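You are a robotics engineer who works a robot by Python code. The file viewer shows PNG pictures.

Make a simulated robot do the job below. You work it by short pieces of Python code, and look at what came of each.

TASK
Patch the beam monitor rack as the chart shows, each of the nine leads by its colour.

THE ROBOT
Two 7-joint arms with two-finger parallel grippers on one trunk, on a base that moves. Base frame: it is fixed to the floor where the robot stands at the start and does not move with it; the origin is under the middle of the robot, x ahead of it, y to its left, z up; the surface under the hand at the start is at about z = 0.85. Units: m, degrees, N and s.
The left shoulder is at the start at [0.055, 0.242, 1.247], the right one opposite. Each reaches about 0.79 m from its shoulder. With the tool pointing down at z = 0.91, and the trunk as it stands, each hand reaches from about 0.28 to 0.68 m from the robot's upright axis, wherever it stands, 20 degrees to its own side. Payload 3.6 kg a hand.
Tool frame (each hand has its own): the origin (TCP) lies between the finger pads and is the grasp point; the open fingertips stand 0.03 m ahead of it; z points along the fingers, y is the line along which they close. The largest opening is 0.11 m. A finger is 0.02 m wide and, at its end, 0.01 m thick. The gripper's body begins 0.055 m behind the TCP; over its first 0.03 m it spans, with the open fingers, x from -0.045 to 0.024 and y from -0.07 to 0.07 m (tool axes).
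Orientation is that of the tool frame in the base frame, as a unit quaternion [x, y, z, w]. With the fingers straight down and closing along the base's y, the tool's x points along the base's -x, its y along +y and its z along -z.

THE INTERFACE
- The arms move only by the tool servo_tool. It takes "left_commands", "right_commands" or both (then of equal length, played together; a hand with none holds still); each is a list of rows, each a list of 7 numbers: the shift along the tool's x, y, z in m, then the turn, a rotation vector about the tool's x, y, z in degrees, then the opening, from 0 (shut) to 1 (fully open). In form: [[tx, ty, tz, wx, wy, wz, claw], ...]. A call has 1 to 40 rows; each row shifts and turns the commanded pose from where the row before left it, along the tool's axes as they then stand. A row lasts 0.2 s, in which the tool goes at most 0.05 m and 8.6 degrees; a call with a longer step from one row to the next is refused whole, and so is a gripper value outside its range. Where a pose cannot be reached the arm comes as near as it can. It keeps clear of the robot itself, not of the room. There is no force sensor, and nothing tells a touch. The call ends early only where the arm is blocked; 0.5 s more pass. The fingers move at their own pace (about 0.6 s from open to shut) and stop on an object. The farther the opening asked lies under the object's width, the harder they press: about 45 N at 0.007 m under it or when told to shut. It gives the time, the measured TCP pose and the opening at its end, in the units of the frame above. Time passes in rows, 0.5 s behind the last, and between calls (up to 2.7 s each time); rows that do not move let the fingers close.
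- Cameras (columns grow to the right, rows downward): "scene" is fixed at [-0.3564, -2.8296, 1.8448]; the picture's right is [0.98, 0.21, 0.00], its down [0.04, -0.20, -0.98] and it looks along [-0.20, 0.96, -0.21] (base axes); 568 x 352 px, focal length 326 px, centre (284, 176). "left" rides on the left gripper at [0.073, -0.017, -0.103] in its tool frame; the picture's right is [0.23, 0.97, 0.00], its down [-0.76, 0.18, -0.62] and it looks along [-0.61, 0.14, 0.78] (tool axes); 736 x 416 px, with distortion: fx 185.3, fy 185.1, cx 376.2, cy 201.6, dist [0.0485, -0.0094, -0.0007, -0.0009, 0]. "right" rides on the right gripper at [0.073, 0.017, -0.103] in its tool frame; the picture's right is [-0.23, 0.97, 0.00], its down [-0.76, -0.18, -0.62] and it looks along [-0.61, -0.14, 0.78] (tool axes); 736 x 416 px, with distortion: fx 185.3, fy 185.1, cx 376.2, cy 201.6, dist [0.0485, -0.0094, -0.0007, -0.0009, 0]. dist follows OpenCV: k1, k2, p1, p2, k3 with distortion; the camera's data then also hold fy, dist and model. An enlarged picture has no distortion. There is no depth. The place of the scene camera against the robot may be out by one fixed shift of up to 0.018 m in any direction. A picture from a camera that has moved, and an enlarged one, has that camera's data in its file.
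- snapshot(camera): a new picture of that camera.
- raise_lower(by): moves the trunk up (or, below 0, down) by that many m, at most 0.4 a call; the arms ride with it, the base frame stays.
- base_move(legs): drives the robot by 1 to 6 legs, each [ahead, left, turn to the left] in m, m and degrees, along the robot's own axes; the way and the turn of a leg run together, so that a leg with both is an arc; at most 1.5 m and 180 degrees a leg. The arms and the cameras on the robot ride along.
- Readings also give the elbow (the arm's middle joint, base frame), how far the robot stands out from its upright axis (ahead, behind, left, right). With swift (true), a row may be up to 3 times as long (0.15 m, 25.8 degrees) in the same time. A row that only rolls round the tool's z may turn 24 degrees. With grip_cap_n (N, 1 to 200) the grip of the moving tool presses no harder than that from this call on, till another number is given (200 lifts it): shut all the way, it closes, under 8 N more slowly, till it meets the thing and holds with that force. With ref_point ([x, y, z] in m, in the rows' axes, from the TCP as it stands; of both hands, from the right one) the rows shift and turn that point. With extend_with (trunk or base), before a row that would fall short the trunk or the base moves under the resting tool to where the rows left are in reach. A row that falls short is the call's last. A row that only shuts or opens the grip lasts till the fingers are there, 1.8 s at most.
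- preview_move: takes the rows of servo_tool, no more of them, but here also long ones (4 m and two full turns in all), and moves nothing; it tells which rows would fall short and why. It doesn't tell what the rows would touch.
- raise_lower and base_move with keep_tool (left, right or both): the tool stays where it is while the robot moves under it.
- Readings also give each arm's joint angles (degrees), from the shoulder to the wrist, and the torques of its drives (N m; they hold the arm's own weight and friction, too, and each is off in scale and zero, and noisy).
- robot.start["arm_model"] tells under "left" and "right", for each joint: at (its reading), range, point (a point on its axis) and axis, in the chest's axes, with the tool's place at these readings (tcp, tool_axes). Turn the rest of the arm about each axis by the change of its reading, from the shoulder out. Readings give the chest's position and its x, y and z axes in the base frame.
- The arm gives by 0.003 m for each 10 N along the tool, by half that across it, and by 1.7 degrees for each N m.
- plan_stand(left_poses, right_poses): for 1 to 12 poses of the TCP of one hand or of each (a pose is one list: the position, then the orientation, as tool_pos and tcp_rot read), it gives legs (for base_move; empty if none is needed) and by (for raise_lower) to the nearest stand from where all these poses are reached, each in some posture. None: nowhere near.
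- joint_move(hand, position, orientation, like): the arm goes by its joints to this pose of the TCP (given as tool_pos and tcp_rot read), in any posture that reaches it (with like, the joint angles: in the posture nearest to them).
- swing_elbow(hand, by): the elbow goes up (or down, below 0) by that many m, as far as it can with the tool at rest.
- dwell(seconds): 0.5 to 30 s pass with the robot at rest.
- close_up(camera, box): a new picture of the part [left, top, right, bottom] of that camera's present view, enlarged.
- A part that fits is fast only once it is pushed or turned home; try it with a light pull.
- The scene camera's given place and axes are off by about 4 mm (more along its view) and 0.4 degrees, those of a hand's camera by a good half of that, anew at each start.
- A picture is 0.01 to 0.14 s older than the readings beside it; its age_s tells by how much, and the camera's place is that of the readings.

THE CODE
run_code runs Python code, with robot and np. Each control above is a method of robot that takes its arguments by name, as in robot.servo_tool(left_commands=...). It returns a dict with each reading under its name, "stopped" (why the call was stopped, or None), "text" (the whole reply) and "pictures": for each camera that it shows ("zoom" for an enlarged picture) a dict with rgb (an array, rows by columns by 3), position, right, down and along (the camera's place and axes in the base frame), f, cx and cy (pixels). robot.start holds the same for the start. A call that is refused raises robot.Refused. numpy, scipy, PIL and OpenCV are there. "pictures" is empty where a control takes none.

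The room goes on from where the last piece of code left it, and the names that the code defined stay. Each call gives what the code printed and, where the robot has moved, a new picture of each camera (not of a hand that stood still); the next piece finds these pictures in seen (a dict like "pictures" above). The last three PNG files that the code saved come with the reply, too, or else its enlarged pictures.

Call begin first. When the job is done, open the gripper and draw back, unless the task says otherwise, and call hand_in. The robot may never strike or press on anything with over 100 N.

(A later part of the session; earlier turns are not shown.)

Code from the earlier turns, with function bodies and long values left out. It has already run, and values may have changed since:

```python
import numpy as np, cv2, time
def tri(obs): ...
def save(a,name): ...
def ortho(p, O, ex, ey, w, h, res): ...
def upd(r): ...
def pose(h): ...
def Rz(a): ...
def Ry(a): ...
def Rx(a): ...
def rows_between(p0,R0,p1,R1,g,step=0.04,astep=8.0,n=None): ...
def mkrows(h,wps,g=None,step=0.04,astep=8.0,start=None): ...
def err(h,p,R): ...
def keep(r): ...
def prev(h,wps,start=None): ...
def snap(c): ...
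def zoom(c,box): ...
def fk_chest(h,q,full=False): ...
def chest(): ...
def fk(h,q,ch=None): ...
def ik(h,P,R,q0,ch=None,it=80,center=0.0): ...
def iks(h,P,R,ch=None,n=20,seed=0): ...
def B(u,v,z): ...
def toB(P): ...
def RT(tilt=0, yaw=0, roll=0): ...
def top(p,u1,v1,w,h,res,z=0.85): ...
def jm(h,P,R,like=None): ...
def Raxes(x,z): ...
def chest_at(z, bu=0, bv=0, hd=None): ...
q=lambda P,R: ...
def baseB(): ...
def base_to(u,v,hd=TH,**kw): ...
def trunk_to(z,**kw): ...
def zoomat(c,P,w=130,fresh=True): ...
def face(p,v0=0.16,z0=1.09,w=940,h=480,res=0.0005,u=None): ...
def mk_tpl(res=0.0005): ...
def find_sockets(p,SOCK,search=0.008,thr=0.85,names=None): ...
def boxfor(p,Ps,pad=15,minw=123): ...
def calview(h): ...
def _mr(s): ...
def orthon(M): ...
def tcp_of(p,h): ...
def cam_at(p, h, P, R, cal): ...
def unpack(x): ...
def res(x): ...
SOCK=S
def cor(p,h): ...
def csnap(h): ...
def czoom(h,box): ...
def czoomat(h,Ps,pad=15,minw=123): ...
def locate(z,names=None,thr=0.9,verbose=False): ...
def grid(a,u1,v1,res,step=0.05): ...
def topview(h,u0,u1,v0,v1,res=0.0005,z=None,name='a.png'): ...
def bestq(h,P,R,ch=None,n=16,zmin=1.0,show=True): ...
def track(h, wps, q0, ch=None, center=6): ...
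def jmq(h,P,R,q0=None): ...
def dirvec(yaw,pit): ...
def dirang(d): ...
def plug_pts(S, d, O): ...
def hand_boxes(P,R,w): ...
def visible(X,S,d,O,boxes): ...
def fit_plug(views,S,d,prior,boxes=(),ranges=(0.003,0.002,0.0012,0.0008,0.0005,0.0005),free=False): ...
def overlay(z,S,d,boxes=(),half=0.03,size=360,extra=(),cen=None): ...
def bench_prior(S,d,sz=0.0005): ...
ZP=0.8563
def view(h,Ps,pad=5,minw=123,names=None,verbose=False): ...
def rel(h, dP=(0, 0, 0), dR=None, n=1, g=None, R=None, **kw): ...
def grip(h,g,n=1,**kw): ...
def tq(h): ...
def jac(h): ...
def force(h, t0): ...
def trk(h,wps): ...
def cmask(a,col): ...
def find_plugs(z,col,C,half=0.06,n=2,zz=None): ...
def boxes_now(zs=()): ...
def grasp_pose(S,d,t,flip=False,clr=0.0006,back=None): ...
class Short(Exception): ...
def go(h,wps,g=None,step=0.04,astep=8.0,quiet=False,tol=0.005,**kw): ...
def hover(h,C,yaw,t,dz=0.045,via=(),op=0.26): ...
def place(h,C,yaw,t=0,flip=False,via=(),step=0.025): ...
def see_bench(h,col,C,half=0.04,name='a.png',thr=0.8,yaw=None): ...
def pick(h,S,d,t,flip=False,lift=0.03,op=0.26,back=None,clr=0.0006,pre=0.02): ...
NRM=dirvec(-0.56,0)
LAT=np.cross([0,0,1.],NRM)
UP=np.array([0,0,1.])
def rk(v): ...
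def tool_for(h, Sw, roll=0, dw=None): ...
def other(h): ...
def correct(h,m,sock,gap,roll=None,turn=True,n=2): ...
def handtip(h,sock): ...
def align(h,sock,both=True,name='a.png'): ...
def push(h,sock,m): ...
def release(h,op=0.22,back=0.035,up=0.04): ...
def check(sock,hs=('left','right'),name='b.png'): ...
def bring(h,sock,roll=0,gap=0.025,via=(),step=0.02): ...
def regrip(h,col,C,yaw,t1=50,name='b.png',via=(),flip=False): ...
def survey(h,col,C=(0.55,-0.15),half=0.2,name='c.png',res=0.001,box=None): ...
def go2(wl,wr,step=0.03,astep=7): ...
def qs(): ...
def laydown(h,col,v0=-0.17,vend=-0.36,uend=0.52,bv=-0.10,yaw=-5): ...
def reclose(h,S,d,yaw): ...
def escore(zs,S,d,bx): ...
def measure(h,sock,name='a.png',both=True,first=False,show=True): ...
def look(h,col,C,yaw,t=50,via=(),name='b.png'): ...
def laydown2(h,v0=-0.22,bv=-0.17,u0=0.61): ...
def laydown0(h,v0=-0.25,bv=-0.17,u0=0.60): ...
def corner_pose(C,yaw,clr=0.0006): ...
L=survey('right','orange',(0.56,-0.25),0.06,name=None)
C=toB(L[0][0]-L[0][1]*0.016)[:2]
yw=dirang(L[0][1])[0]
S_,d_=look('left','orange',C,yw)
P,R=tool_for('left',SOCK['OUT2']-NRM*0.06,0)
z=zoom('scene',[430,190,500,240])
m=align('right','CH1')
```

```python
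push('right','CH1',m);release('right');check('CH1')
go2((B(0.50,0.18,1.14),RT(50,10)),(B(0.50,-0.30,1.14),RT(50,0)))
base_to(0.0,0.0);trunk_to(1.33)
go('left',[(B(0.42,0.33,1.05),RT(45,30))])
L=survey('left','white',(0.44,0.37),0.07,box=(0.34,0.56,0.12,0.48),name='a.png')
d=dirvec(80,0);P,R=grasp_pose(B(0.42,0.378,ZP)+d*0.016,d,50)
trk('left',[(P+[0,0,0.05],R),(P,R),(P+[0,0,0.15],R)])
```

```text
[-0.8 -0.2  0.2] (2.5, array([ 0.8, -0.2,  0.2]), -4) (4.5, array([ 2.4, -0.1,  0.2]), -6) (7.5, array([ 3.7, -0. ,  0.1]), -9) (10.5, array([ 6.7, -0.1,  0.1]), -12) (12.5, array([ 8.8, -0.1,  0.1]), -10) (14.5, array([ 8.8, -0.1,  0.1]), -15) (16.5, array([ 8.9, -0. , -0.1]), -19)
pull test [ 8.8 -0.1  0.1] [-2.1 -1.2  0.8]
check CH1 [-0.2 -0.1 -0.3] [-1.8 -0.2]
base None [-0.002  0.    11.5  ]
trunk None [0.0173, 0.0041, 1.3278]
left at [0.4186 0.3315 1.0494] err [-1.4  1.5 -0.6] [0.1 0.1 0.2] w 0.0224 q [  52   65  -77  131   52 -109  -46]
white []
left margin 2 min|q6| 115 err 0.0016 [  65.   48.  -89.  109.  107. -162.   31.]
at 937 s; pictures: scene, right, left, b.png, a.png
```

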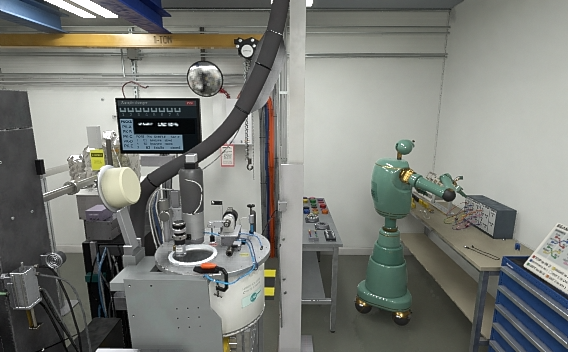

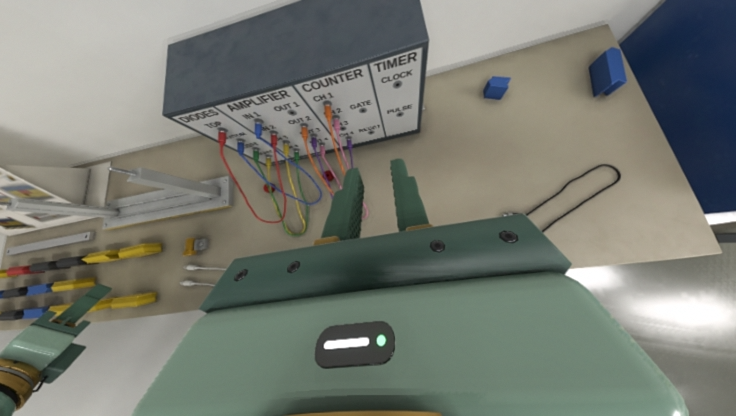

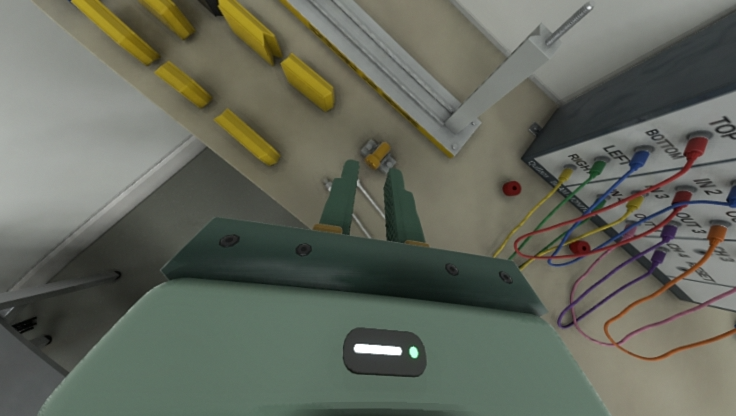

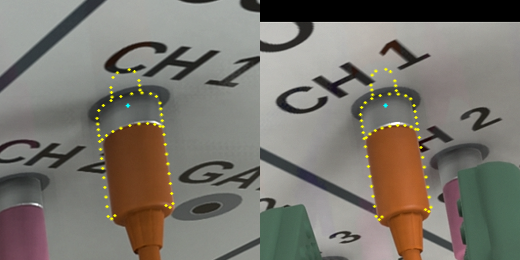

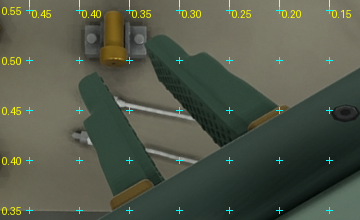

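```python
base_to(-0.05,-0.08,keep_tool='left')
r=trk('left',[(P+[0,0,0.04],R),(P,R),(P+[0,0,0.06],R)]);assert r[2]<0.002 and r[0]>5
hover('left',(0.42,0.376),80,50,dz=0.04,via=[(B(0.42,0.34,0.98),RT(50,65))])
S_,d_,z=see_bench('left','white',(0.42,0.376),name='b.png',thr=0.4,yaw=80)
```

```text
base None [-0.05  -0.079 11.8  ]
left margin 29 min|q6| 92 err 0.0 [  47.   45.  -71.   83.   58. -122.  -16.]
white shoulder [0.4243 0.398  0.856 ] yaw 78.9 score 1.34 [52] rms 0.85 nsock 0
at 942 s; pictures: scene, right, left, b.png
```

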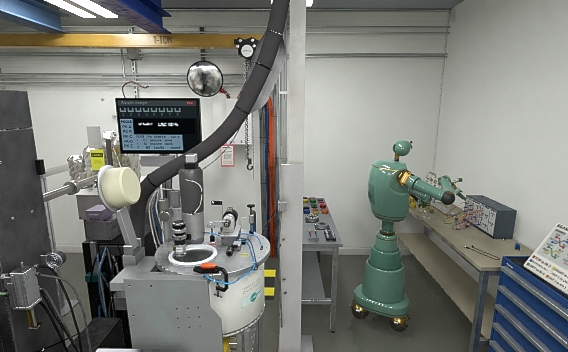

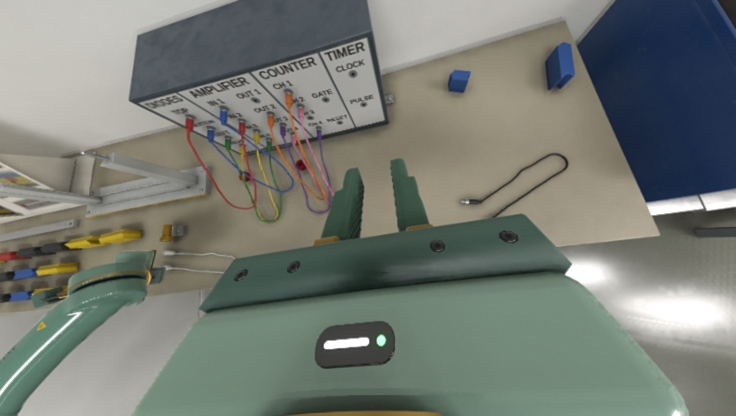

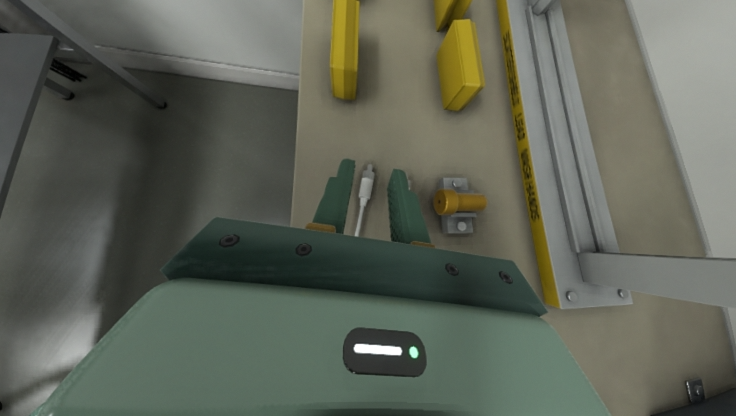

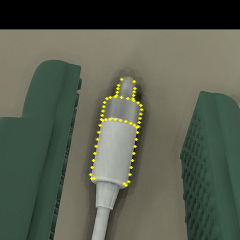

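```python
pick('left',S_,d_,50,lift=0.04)
go('left',[(B(0.44,0.35,0.98),RT(50,65))],step=0.015)
trunk_to(1.58)
go('left',[(B(0.46,0.33,1.30),RT(50,30)),(B(0.47,0.25,1.37),RT(50,0))],step=0.015)
z0=zoom('scene',[390,140,510,260])
base_to(0.0,-0.10)
go('right',[(B(0.48,-0.46,pose('right')[0][2]),RT(50,0))])
go('left',[(B(0.47,0.05,1.37),RT(50,0))],step=0.015)
base_to(0.0,-0.42)
z1=zoom('scene',[425,140,545,260]);save(np.hstack([z0['rgb'],z1['rgb']]),'a.png');qs()
```

```text
pick left err [ 0.1 -0.1  0.4] force [-0.8  1.1  2.2] width 0.0099
left at [0.4397 0.3499 0.9803] err [-0.3 -0.1  0.3] [-0.2 -0.1  0.4] w 0.0099 q [  51   50  -72   94   54 -115  -29]
trunk None [-0.0309, -0.0856, 1.5805]
left at [0.4696 0.2508 1.3729] err [-0.4  0.8  2.9] [ 0.2 -0.2 -0.3] w 0.0099 q [  51   65  -59  115   53  -69 -105]
base None [ 0.002 -0.099 11.8  ]
right at [ 0.4786 -0.4618  1.4399] err [-1.4 -1.8 -0.3] [ 0.4 -0.2  0.2] w 0.0248 q [  61   78  -61  124   66  -69 -106]
left at [0.4696 0.049  1.3691] err [-0.4 -1.  -0.9] [ 0.3 -0.1 -0.1] w 0.0099 q [  51   39  -65  125   52 -109  -76]
base None [-0.004 -0.423 12.1  ]
{'left': (array([ 0.467, -0.272,  1.369]), array([  51,   39,  -65,  125,   52, -109,  -76]), array([ 0.23, -0.01,  1.43])), 'right': (array([ 0.478, -0.782,  1.44 ]), array([  61,   78,  -61,  124,   66,  -69, -106]), array([ 0.11, -0.96,  1.55]))}
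at 964 s; pictures: scene, right, left, a.png
```

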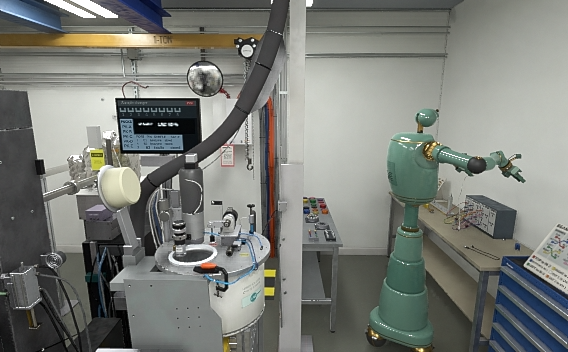

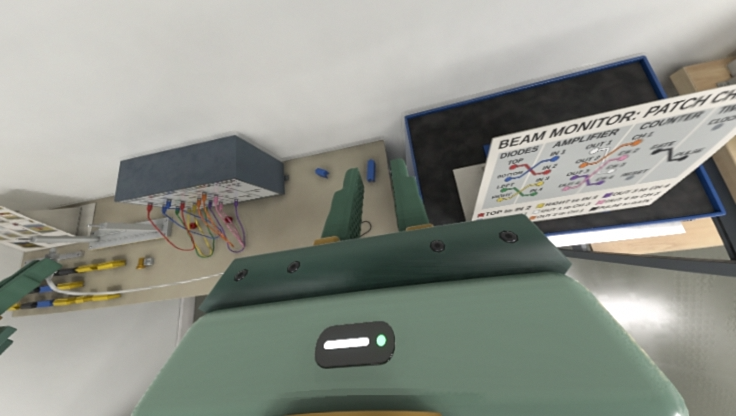

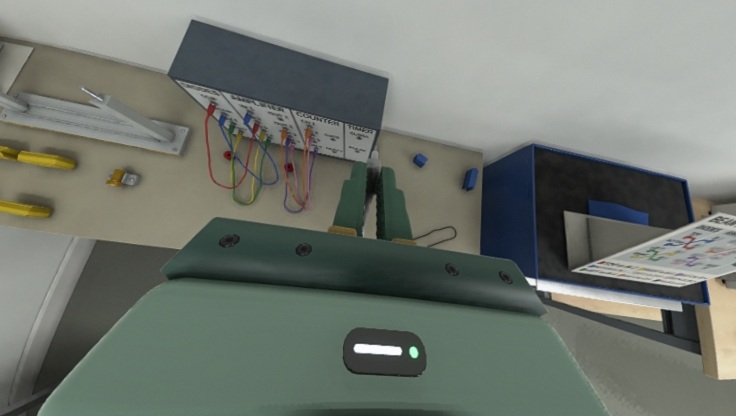

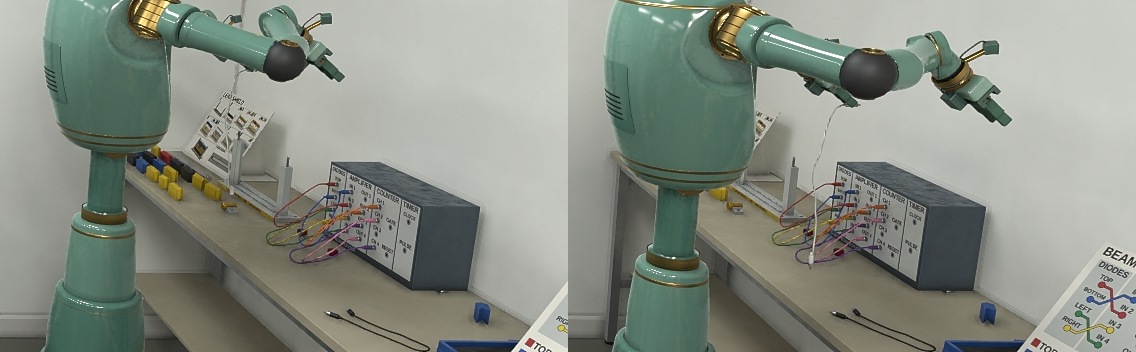

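```python
go('right',[(B(0.48,-0.68,1.44),RT(50,0))])
base_to(0.02,-0.35,keep_tool='left')
go('left',[(B(0.64,-0.30,1.36),RT(50,0))],step=0.01)
trunk_to(1.535)
robot.dwell(seconds=4)
box=[430,165,530,265];z0=zoom('scene',box)
go('left',[(B(0.64,-0.30,1.295),RT(50,0)),(B(0.58,-0.30,1.265),RT(50,0)),(B(0.54,-0.30,1.22),RT(50,0))],step=0.01)
z1=zoom('scene',box)
trunk_to(1.30)
go('left',[(B(0.52,-0.27,0.95),RT(50,0)),(B(0.53,-0.235,0.92),RT(50,0))],step=0.012)
robot.dwell(seconds=1)
z2=zoom('scene',box);save(np.hstack([z0['rgb'][:,100:500],z1['rgb'][:,100:500],z2['rgb'][:,100:500]]),'a.png')
go('right',[(B(0.48,-0.47,1.08),RT(45,0))])
L=survey('right','white',(0.56,-0.36),0.12)
```

```text
right at [ 0.4792 -0.681   1.4408] err [-0.8 -1.   0.8] [ 0.1 -0.2  0. ] w 0.0248 q [ 64  61 -64 129  65 -92 -87]
base None [ 0.02  -0.347 11.6  ]
left at [ 0.6401 -0.301   1.3616] err [ 0.1 -1.   1.6] [ 0.3 -0.2 -0.3] w 0.0099 q [ 65  13 -70  80  44 -87 -91]
trunk None [0.096, -0.3389, 1.5363]
left at [ 0.5411 -0.2996  1.2186] err [ 1.1  0.4 -1.4] [-0.2 -0.1 -0.2] w 0.0099 q [ 48  19 -74  96  31 -93 -78]
trunk None [0.1179, -0.3332, 1.2993]
left at [ 0.5301 -0.2346  0.9186] err [ 0.1  0.4 -1.4] [-0.2 -0.1 -0.2] w 0.0099 q [ 41  29 -72 101  19 -82 -81]
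right at [ 0.4812 -0.4693  1.0789] err [ 1.2  0.7 -1.1] [0.2 0.1 0.3] w 0.0248 q [  59   35  -71  128   61 -119  -64]
white [(array([ 0.609, -0.457]), 6, 1.21)]
at 993 s; pictures: scene, right, left, a.png, c.png
```

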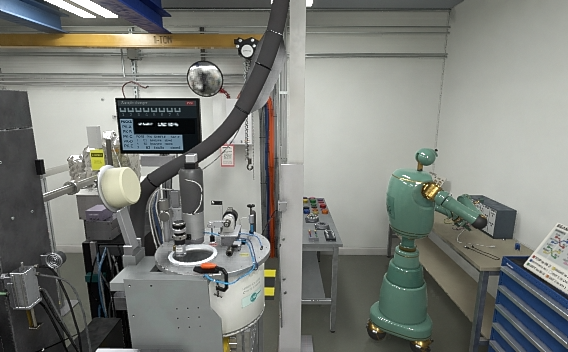

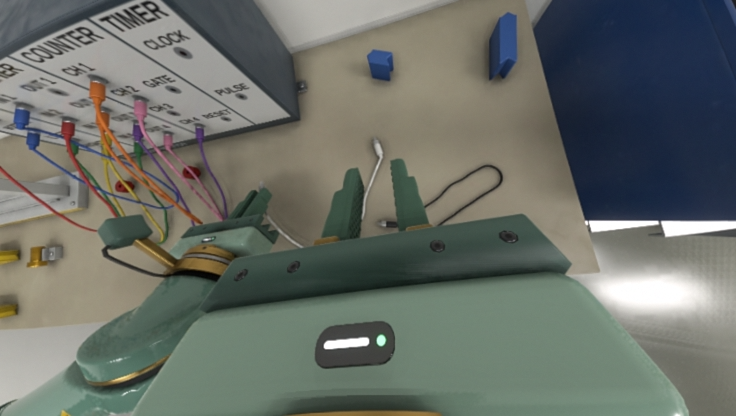

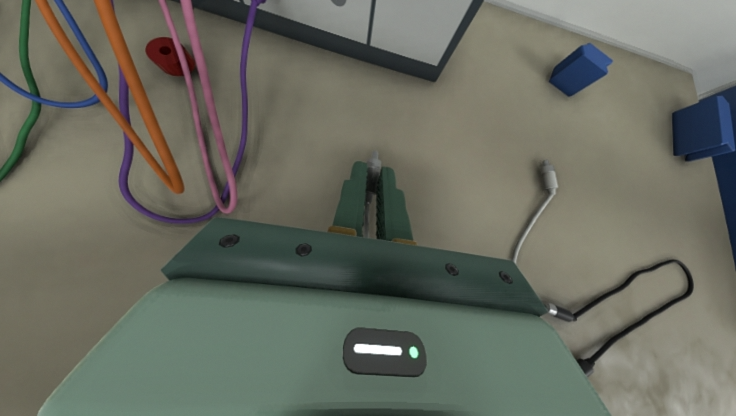

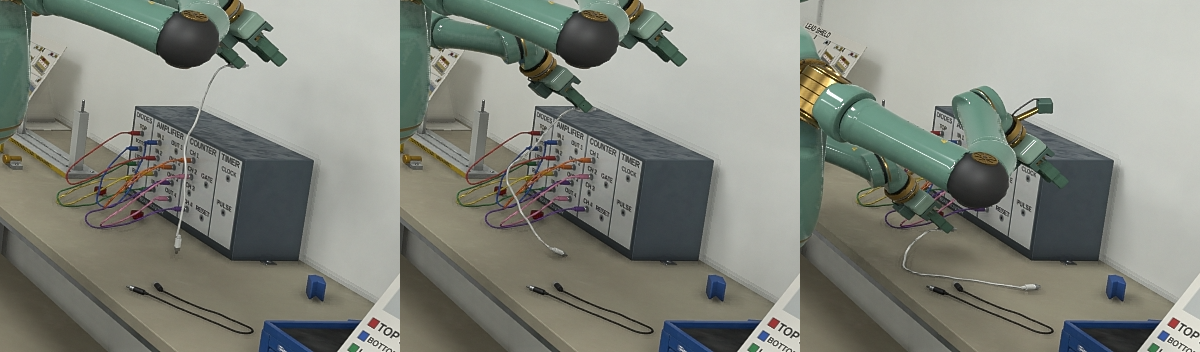

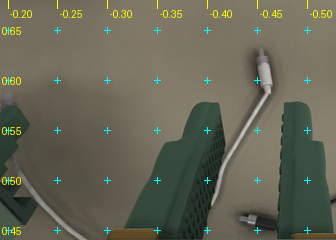

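```python
hover('right',(0.609,-0.457),6,50,dz=0.04)
S_,d_,z=see_bench('right','white',(0.609,-0.457),name='b.png',thr=0.4,yaw=6)
assert np.linalg.norm(toB(S_-d_*0.016)[:2]-(0.609,-0.457))<0.009
pick('right',S_,d_,50,lift=0.03)
go2((B(0.53,-0.24,1.02),RT(50,0)),(B(0.55,-0.46,1.02),RT(50,0)),step=0.02)
go2((B(0.53,-0.23,1.20),RT(50,0)),(B(0.53,-0.47,1.20),RT(50,0)))
base_to(0.02,-0.12)
P,R=tool_for('right',SOCK['CH3']-NRM*0.035-LAT*0.07,55)
go2((B(0.59,-0.02,1.10),RT(52,-5)),(P-NRM*0.02-LAT*0.02+UP*0.03,R),step=0.02)
go('right',[(P,R)],step=0.012)
m=measure('right','CH3',first=True)
z=zoom('scene',[430,190,500,240]);save(z['rgb'],'c.png');qs()
```

```text
white shoulder [ 0.6215 -0.4542  0.8561] yaw 9.5 score 1.02 [55] rms 0.92 nsock 2
pick right err [-1.  -0.2 -0.5] force [-3.5 -1.1  6.3] width 0.0102
base None [ 0.021 -0.125 11.8  ]
right at [ 0.639  -0.2082  0.9589] err [0.8 1.6 1.1] [0.  0.4 0.1] w 0.0102 q [ 44  26 -60  77  32 -19 -90]
right CH3 tip(in,left,up) mm [-25.5 -68.6   0.5] yaw 2.1 pitch 0.0 held [ 7.2  0.5 38.1] sc [0.86 0.82] nsock [3, 5]
{'left': (array([ 0.592, -0.02 ,  1.1  ]), array([ 55,  25, -56, 107,  45, -99, -95]), array([0.31, 0.23, 1.12])), 'right': (array([ 0.639, -0.208,  0.959]), array([ 44,  26, -60,  77,  32, -19, -90]), array([ 0.27, -0.48,  1.09]))}
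at 1008 s; pictures: scene, right, left, b.png, a.png, c.png
```

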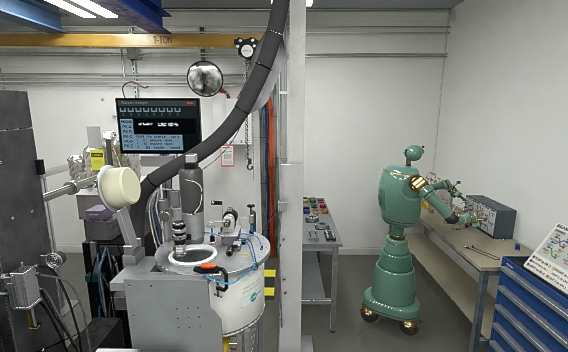

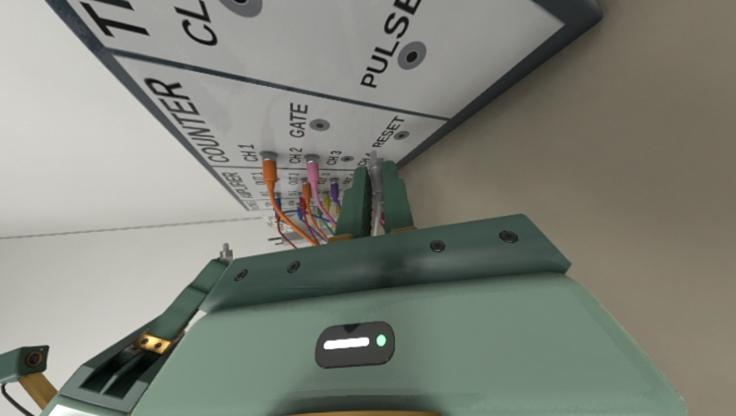

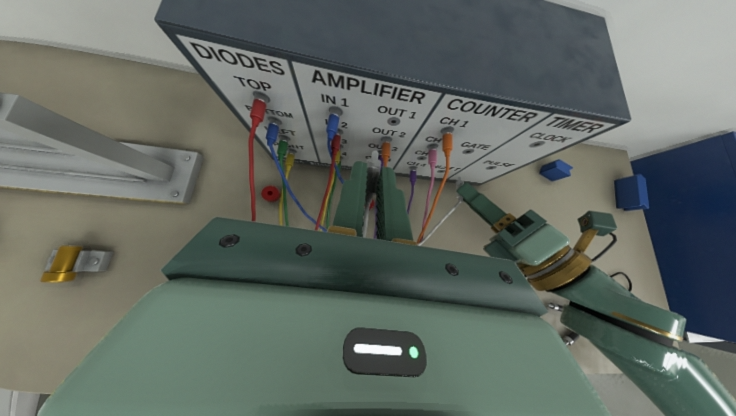

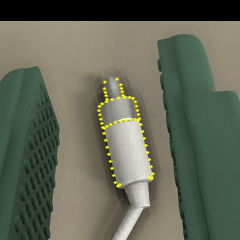

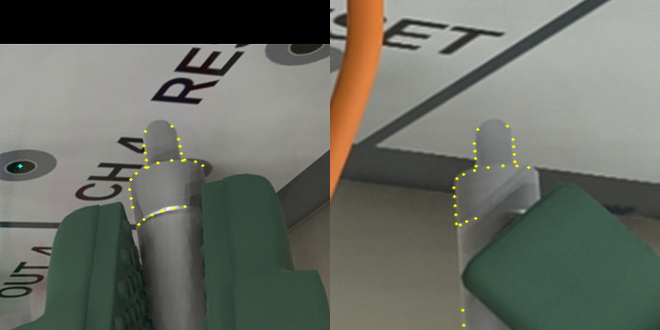

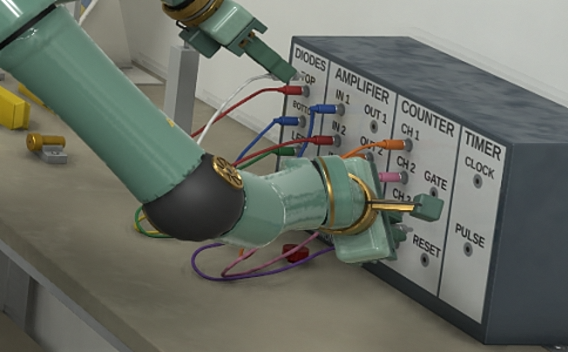

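```python
correct('right',m,'CH3',0.012,n=7)
m=measure('right','CH3',name='a.png')
correct('right',m,'CH3',0.004,n=2)
m=measure('right','CH3',name='b.png')
```

```text
right CH3 tip(in,left,up) mm [-12.   -1.4  -0.2] yaw -1.3 pitch 0.0 held [ 7.1  0.4 38. ] sc [0.94 0.56] nsock [2, 5]
right CH3 tip(in,left,up) mm [-3.4  0.9 -0.1] yaw 1.1 pitch -0.7 held [ 6.5  0.4 39. ] sc [0.8  0.84] nsock [2, 5]
at 1011 s; pictures: scene, right, a.png, b.png
```

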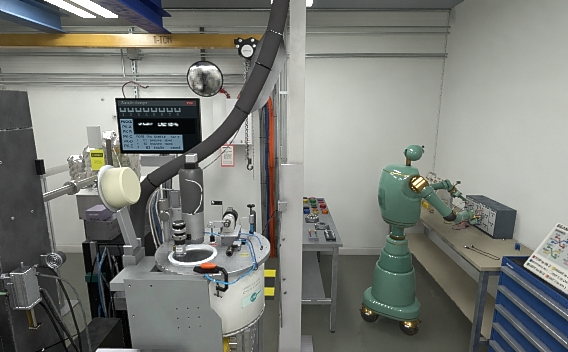

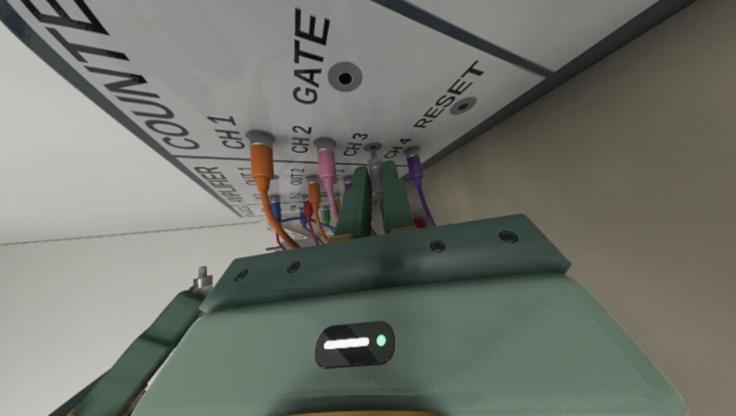

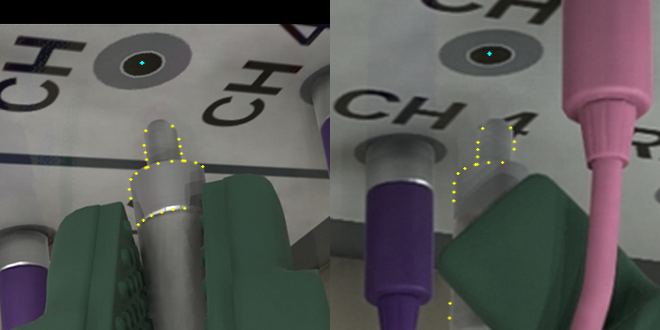

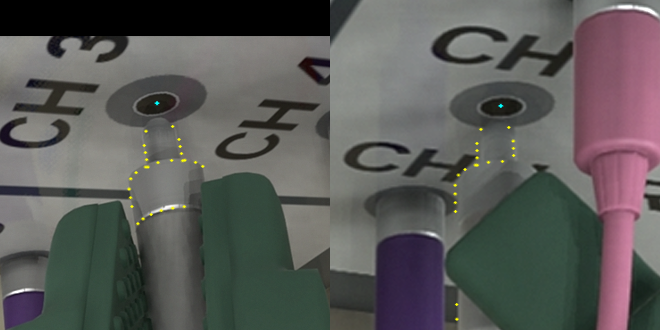

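```python
push('right','CH3',m);release('right',op=0.18,back=0.02,up=0.05)
P,R=pose('right')
go('right',[(B(0.61,-0.25,1.0),RT(52,5,-25)),(B(0.61,-0.25,1.05),RT(52,5))],step=0.02)
check('CH3')
bring('left','OUT1',0)
m=align('left','OUT1')
```

```text
[-0.8 -0.1  0.6] (2.5, array([ 1.6,  0.1, -0.1]), -9) (5.5, array([ 3.6,  0.7, -1. ]), -7) (8.5, array([ 4.7,  0.2, -0.3]), -10) (10.5, array([ 5.2,  0.4, -0.5]), -15) (12.5, array([ 8.8,  0.5, -0.6]), -17) (14.5, array([ 9.3,  0.5, -0.6]), -16) (16.5, array([ 9.2,  0.3, -0.4]), -19)
pull test [ 9.2  0.1 -0.3] [-4.1 -4.7  2.2]
right at [ 0.6099 -0.2503  1.049 ] err [-0.1 -0.3 -1. ] [-0.4 -0.2 -0.2] w 0.0197 q [ 59  32 -69 101  40 -83 -93]
check CH3 [0.2 0.1 0.2] [ 1.2 -1.4]
left at [ 0.6499 -0.0522  1.0482] err [ 0.4 -1.   1.4] [-0.  -0.2 -0.1] w 0.0099 q [ 58  14 -61  83  38 -87 -98]
left OUT1 tip(in,left,up) mm [-14.4  -1.9   1.3] yaw -0.5 pitch 1.0 held [ 7.6 -0.1 39. ] sc [0.94 0.81] nsock [2, 5]
left OUT1 tip(in,left,up) mm [-3.9  0.1  0.2] yaw 0.1 pitch 0.5 held [ 7.7 -0.1 38.9] sc [0.95 0.74] nsock [4, 4]
at 1025 s; pictures: scene, right, left, b.png, a.png
```

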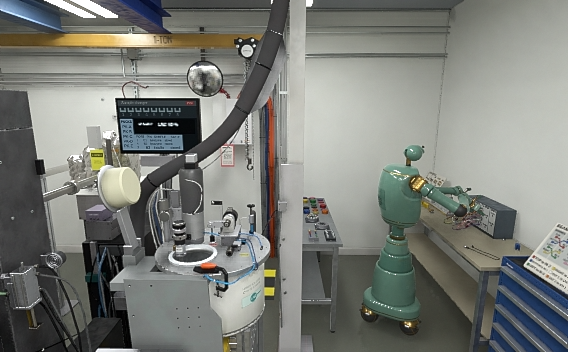

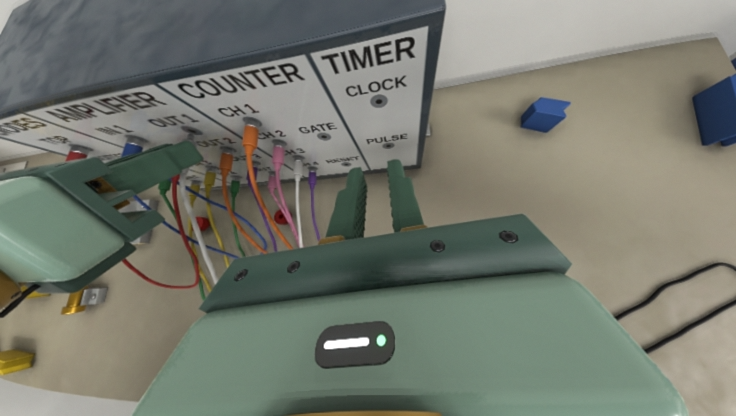

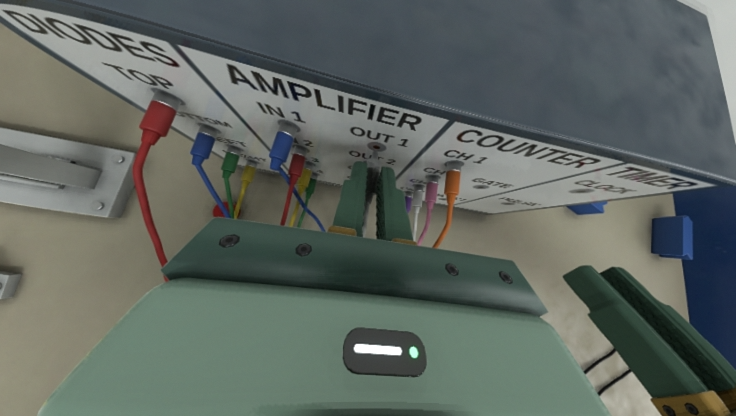

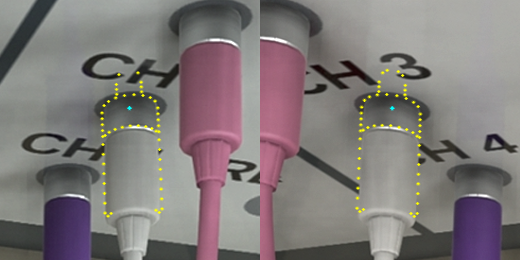

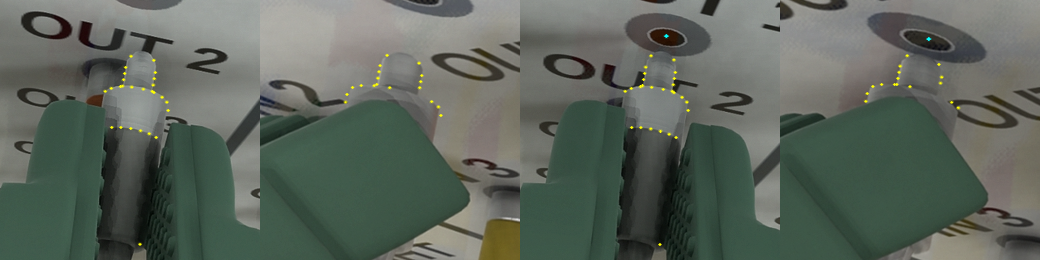

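```python
push('left','OUT1',m);release('left',op=0.2);check('OUT1')
go2((B(0.52,0.0,1.16),RT(50,0)),(B(0.50,-0.34,1.10),RT(45,0)))
z=zoom('scene',[430,190,500,240]);save(z['rgb'],'c.png')
base_to(0.0,-0.45)
go('right',[(B(0.40,-0.58,1.04),RT(40,10))])
L=survey('right','black',(0.46,-0.48),0.10,box=(0.34,0.62,-0.72,-0.34),res=0.0007,name='a.png')
```

```text
[-0.5 -0.3 -0.4] (2.5, array([ 1.1, -0. , -0.2]), 1) (5.5, array([ 2.8, -0.1,  0. ]), -5) (8.5, array([ 3.8, -0.3, -0.2]), -9) (10.5, array([6.4, 0.5, 0.3]), -12) (12.5, array([ 8.1, -0. , -0.2]), -12) (14.5, array([ 8.9, -0.1, -0.2]), -13) (16.5, array([ 9.2, -0.1, -0.2]), -16)
pull test [ 9.1 -0.  -0.2] [ 3.7 -0.9  1.2]
check OUT1 [ 0.1 -0.4  0. ] [-1.  -0.3]
base None [ 0.    -0.449 11.9  ]
right at [ 0.4004 -0.5804  1.0391] err [ 0.4 -0.4 -0.9] [ 0.4 -0.  -0.2] w 0.0197 q [  50   44  -72  138   56 -110  -73]
black [(array([ 0.457, -0.454]), 84, 1.36), (array([ 0.343, -0.522]), -72, 1.0), (array([ 0.391, -0.528]), 6, 0.93), (array([ 0.408, -0.476]), -24, 0.92)]
at 1041 s; pictures: scene, right, left, b.png, c.png, a.png
```

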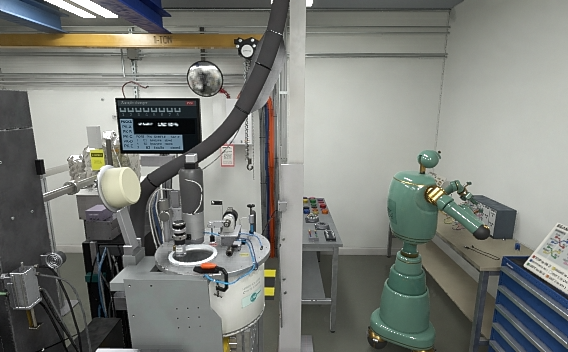

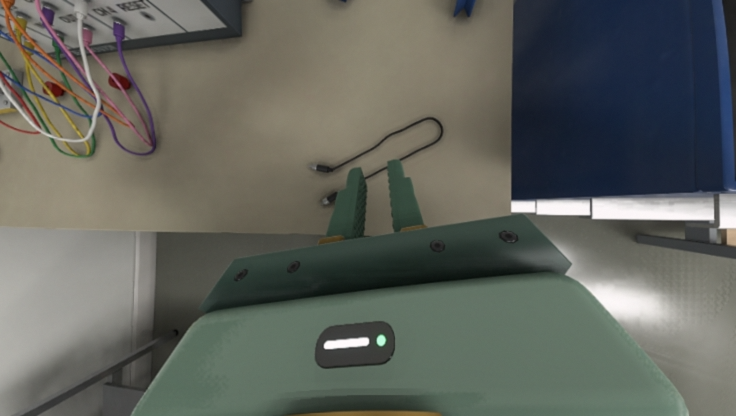

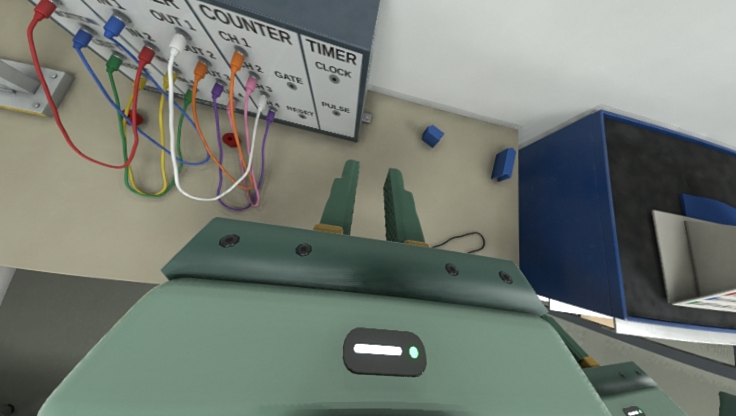

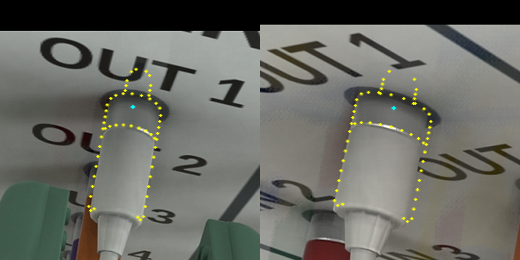

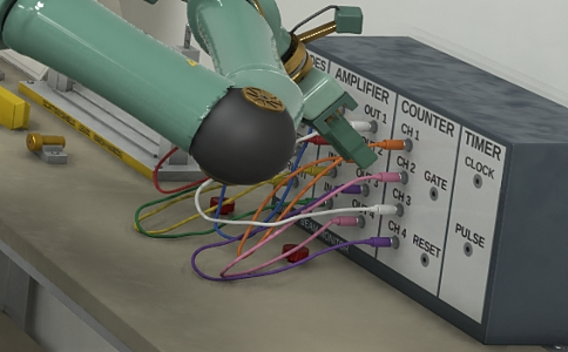

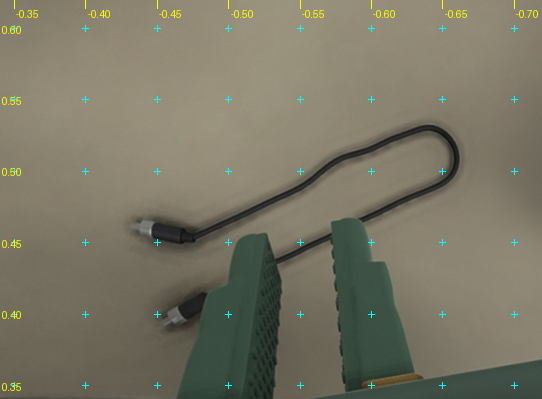

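```python
base_to(0.0,-0.40);trunk_to(1.27)
d=dirvec(84,0);P,R=grasp_pose(B(0.457,-0.454,ZP)+d*0.016,d,0)
r=trk('right',[(B(0.46,-0.50,0.99),RT(0,30)),(P+[0,0,0.05],R),(P,R)]);assert r[2]<0.002
hover('right',(0.457,-0.454),84,0,dz=0.045,via=[(B(0.46,-0.50,0.99),RT(0,30))])
S_,d_,z=see_bench('right','black',(0.457,-0.454),name='b.png',yaw=84)
```

```text
base None [ 0.003 -0.398 11.8  ]
trunk None [0.1112, -0.3844, 1.2697]
right margin 5 min|q6| 110 err 0.0002 [  56.   15.  -71.   83.   88. -111. -167.]
black shoulder [ 0.4616 -0.44    0.8561] yaw 78.9 score 1.06 [58] rms 0.51 nsock 0
at 1046 s; pictures: scene, right, left, b.png
```

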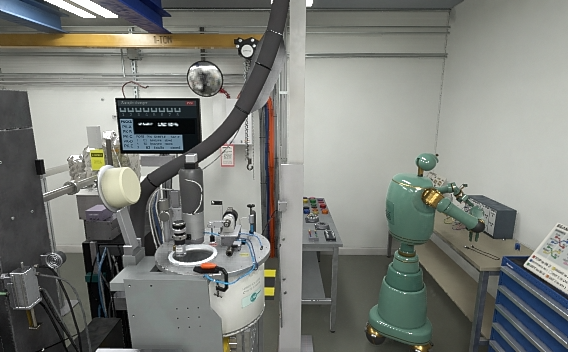

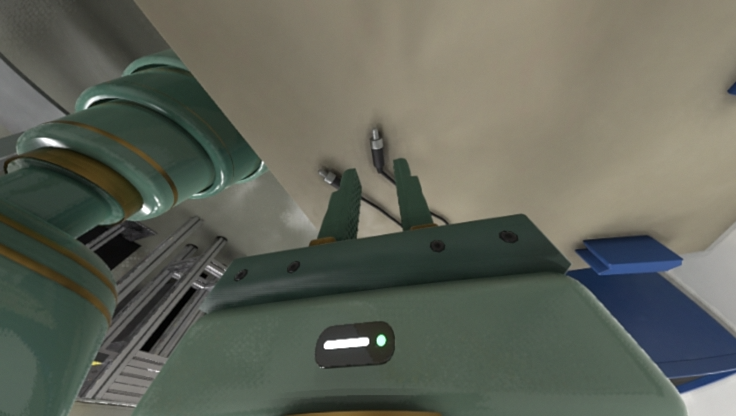

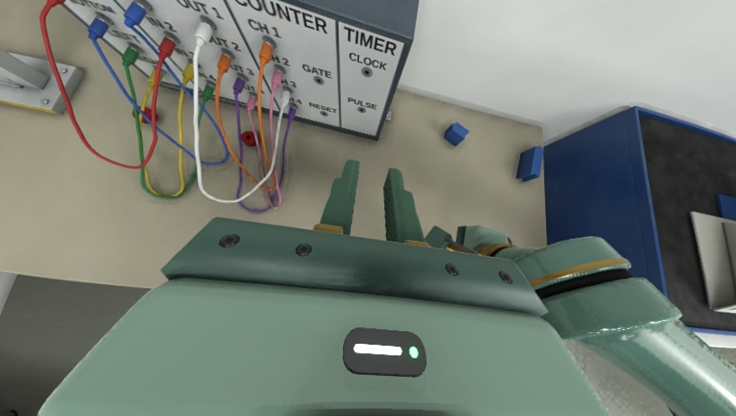

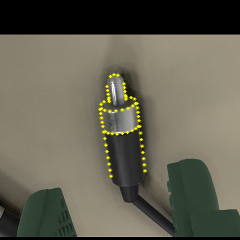

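```python
pick('right',S_,d_,0,lift=0.04)
go('right',[(B(0.54,-0.46,1.04),RT(0,60))],step=0.015)
trunk_to(1.56)
zt=pose('right')[0][2]
go('right',[(B(0.56,-0.42,zt),RT(0,0))],step=0.015,astep=5)
base_to(0.04,-0.26,keep_tool='right')
go('right',[(B(0.63,-0.35,1.318),RT(0,0))],step=0.01)
robot.dwell(seconds=4)
box=[430,165,530,265];z0=zoom('scene',box)
go('right',[(B(0.63,-0.35,1.298),RT(0,0)),(B(0.57,-0.35,1.268),RT(0,0)),(B(0.54,-0.35,1.225),RT(0,0))],step=0.01)
z1=zoom('scene',box)
trunk_to(1.30)
go('right',[(B(0.53,-0.41,0.94),RT(0,-5))],step=0.012)
robot.dwell(seconds=1)
z2=zoom('scene',box);save(np.hstack([z0['rgb'][:,100:500],z1['rgb'][:,100:500],z2['rgb'][:,100:500]]),'a.png')
trunk_to(1.25,keep_tool='right')
go('left',[(B(0.50,-0.20,1.12),RT(50,0))])
L=survey('left','black',(0.56,-0.36),0.12)
```

```text
pick right err [-1.8  1.5 -0.2] force [-0.2 -0.7  0.8] width 0.0106
right at [ 0.5403 -0.4598  1.0399] err [ 0.3  0.2 -0.1] [ 0.1  0.4 -0.2] w 0.0106 q [  78   12  -69   71  113 -125 -141]
trunk None [0.0844, -0.3889, 1.5584]
right at [ 0.5604 -0.4195  1.3301] err [ 0.4  0.5 -0.2] [0.2 0.4 0.2] w 0.0106 q [  78   -4  -67   41  104 -118  -99]
base None [ 0.035 -0.262 11.8  ]
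right at [ 0.6298 -0.3496  1.3175] err [-0.2  0.4 -0.5] [ 0.1  0.1 -0.1] w 0.0106 q [  78   -1  -64   32   99 -114 -113]
right at [ 0.5394 -0.3509  1.2252] err [-0.6 -0.9  0.2] [-0.1 -0.4  0.3] w 0.0106 q [  61   15  -69   71   96 -112  -93]
trunk None [0.1139, -0.243, 1.2989]
right at [ 0.5289 -0.4097  0.939 ] err [-1.1  0.3 -1. ] [-0.1 -0.4 -0. ] w 0.0106 q [  60   27  -70   84   95 -109  -88]
trunk None [0.1235, -0.2405, 1.2551]
left at [ 0.4999 -0.2011  1.1193] err [-0.1 -1.1 -0.7] [-0.1  0.2  0.1] w 0.0221 q [  86   25  -83  127   82 -131  -41]
black [(array([ 0.709, -0.293]), -90, 1.39), (array([ 0.479, -0.295]), -120, 0.9), (array([ 0.52 , -0.449]), 120, 0.86)]
at 1083 s; pictures: scene, right, left, a.png, c.png
```

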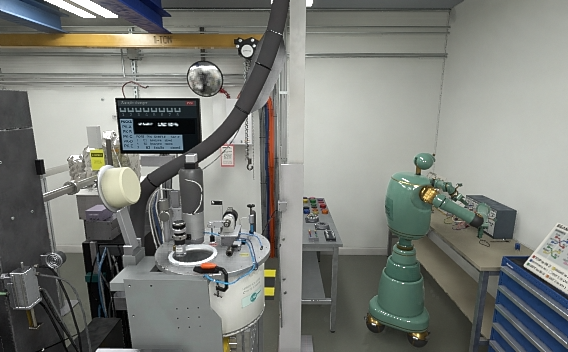

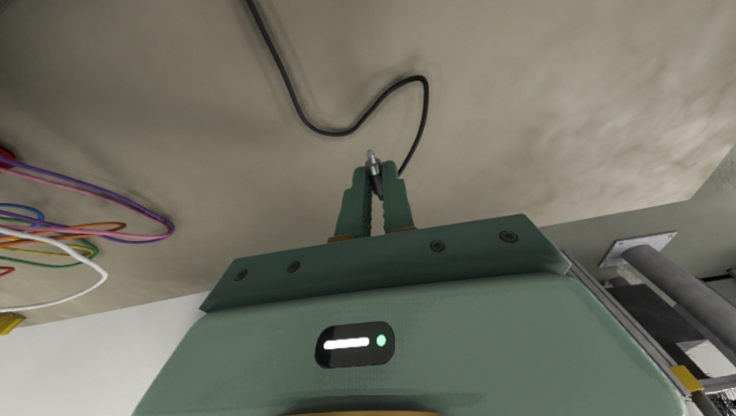

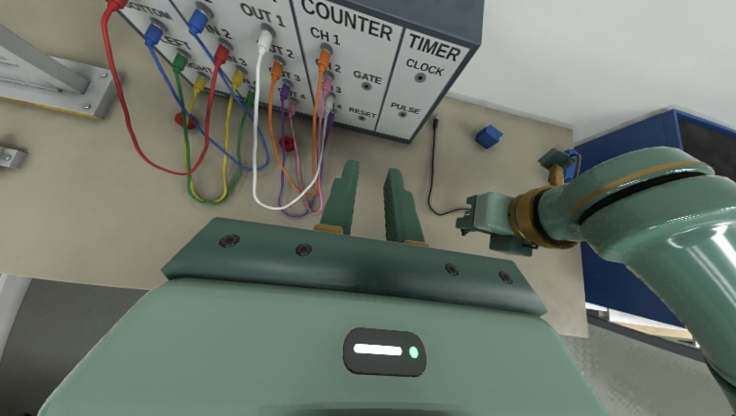

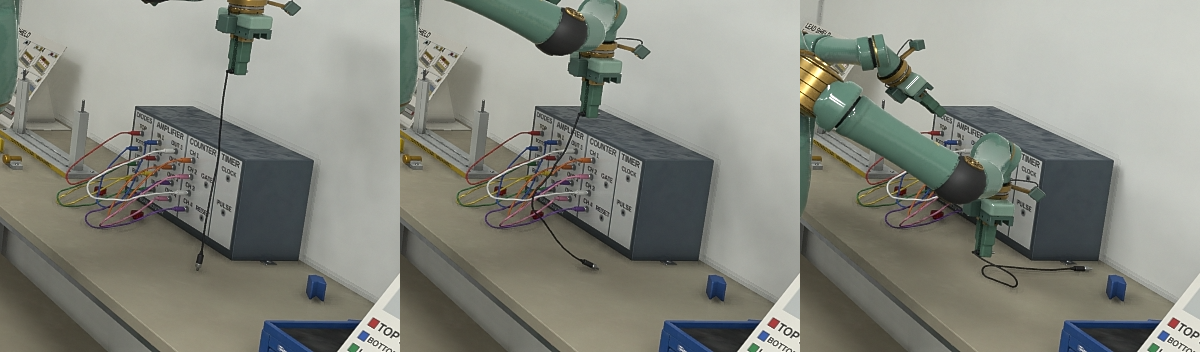

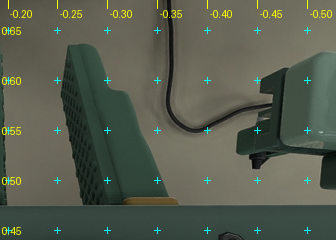

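```python
go('right',[(B(0.45,-0.40,0.98),RT(0,0)),(B(0.41,-0.39,1.07),RT(0,0))],step=0.012)
z0=zoom('scene',box)
go('right',[(B(0.41,-0.42,0.98),RT(0,0)),(B(0.47,-0.47,0.93),RT(0,-10)),(B(0.56,-0.51,0.92),RT(0,-20))],step=0.012)
robot.dwell(seconds=1)
z1=zoom('scene',box);save(np.hstack([z0['rgb'],z1['rgb']]),'a.png')
c,a=topview('left',0.36,0.82,-0.62,-0.2,0.001,name='c.png')
```

```text
right at [ 0.4118 -0.3913  1.0705] err [ 1.8 -1.3  0.5] [-0.   0.2 -0.2] w 0.0106 q [  86   38  -78  123  131 -124  -52]
right at [ 0.5591 -0.5095  0.9207] err [-0.9  0.5  0.7] [ 0.4 -0.4  0.4] w 0.0106 q [  64   38  -66   84  101 -109  -85]
at 1093 s; pictures: scene, right, a.png, c.png
```

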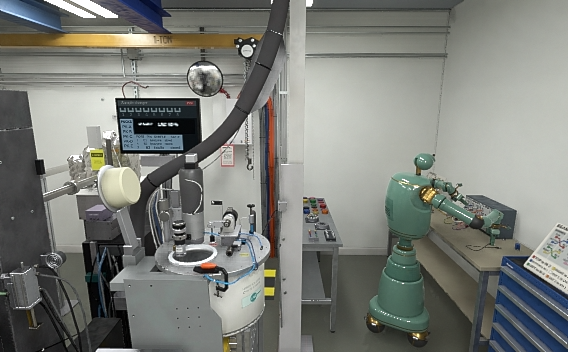

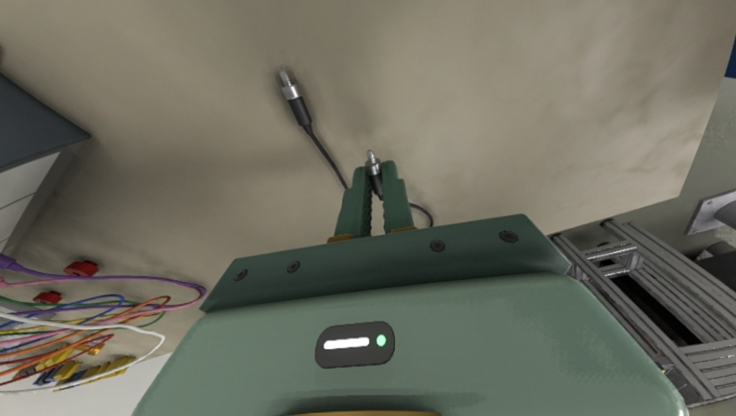

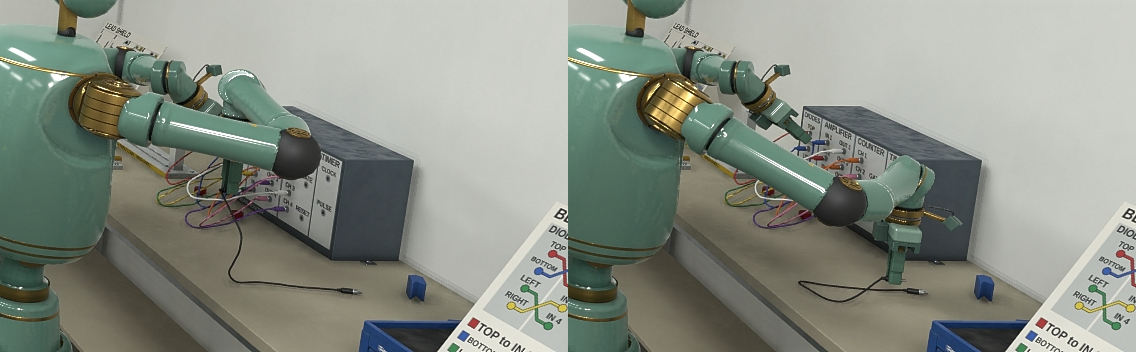

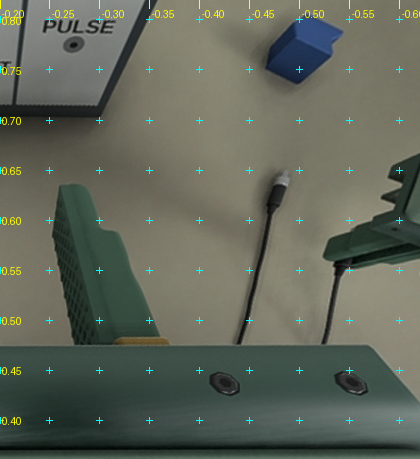

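```python
base_to(0.03,-0.40,keep_tool='right')
S_,d_=regrip('right','black',(0.56,-0.565),-28)
c,a=topview('left',0.40,0.76,-0.66,-0.3,0.001,name='c.png')
```

```text
base None [ 0.031 -0.397 12.   ]
regrip black [-2.7  1.6 -0.2] yaw -23.0 score 1.25 [54] rms 0.75
at 1102 s; pictures: scene, right, left, b.png, c.png
```

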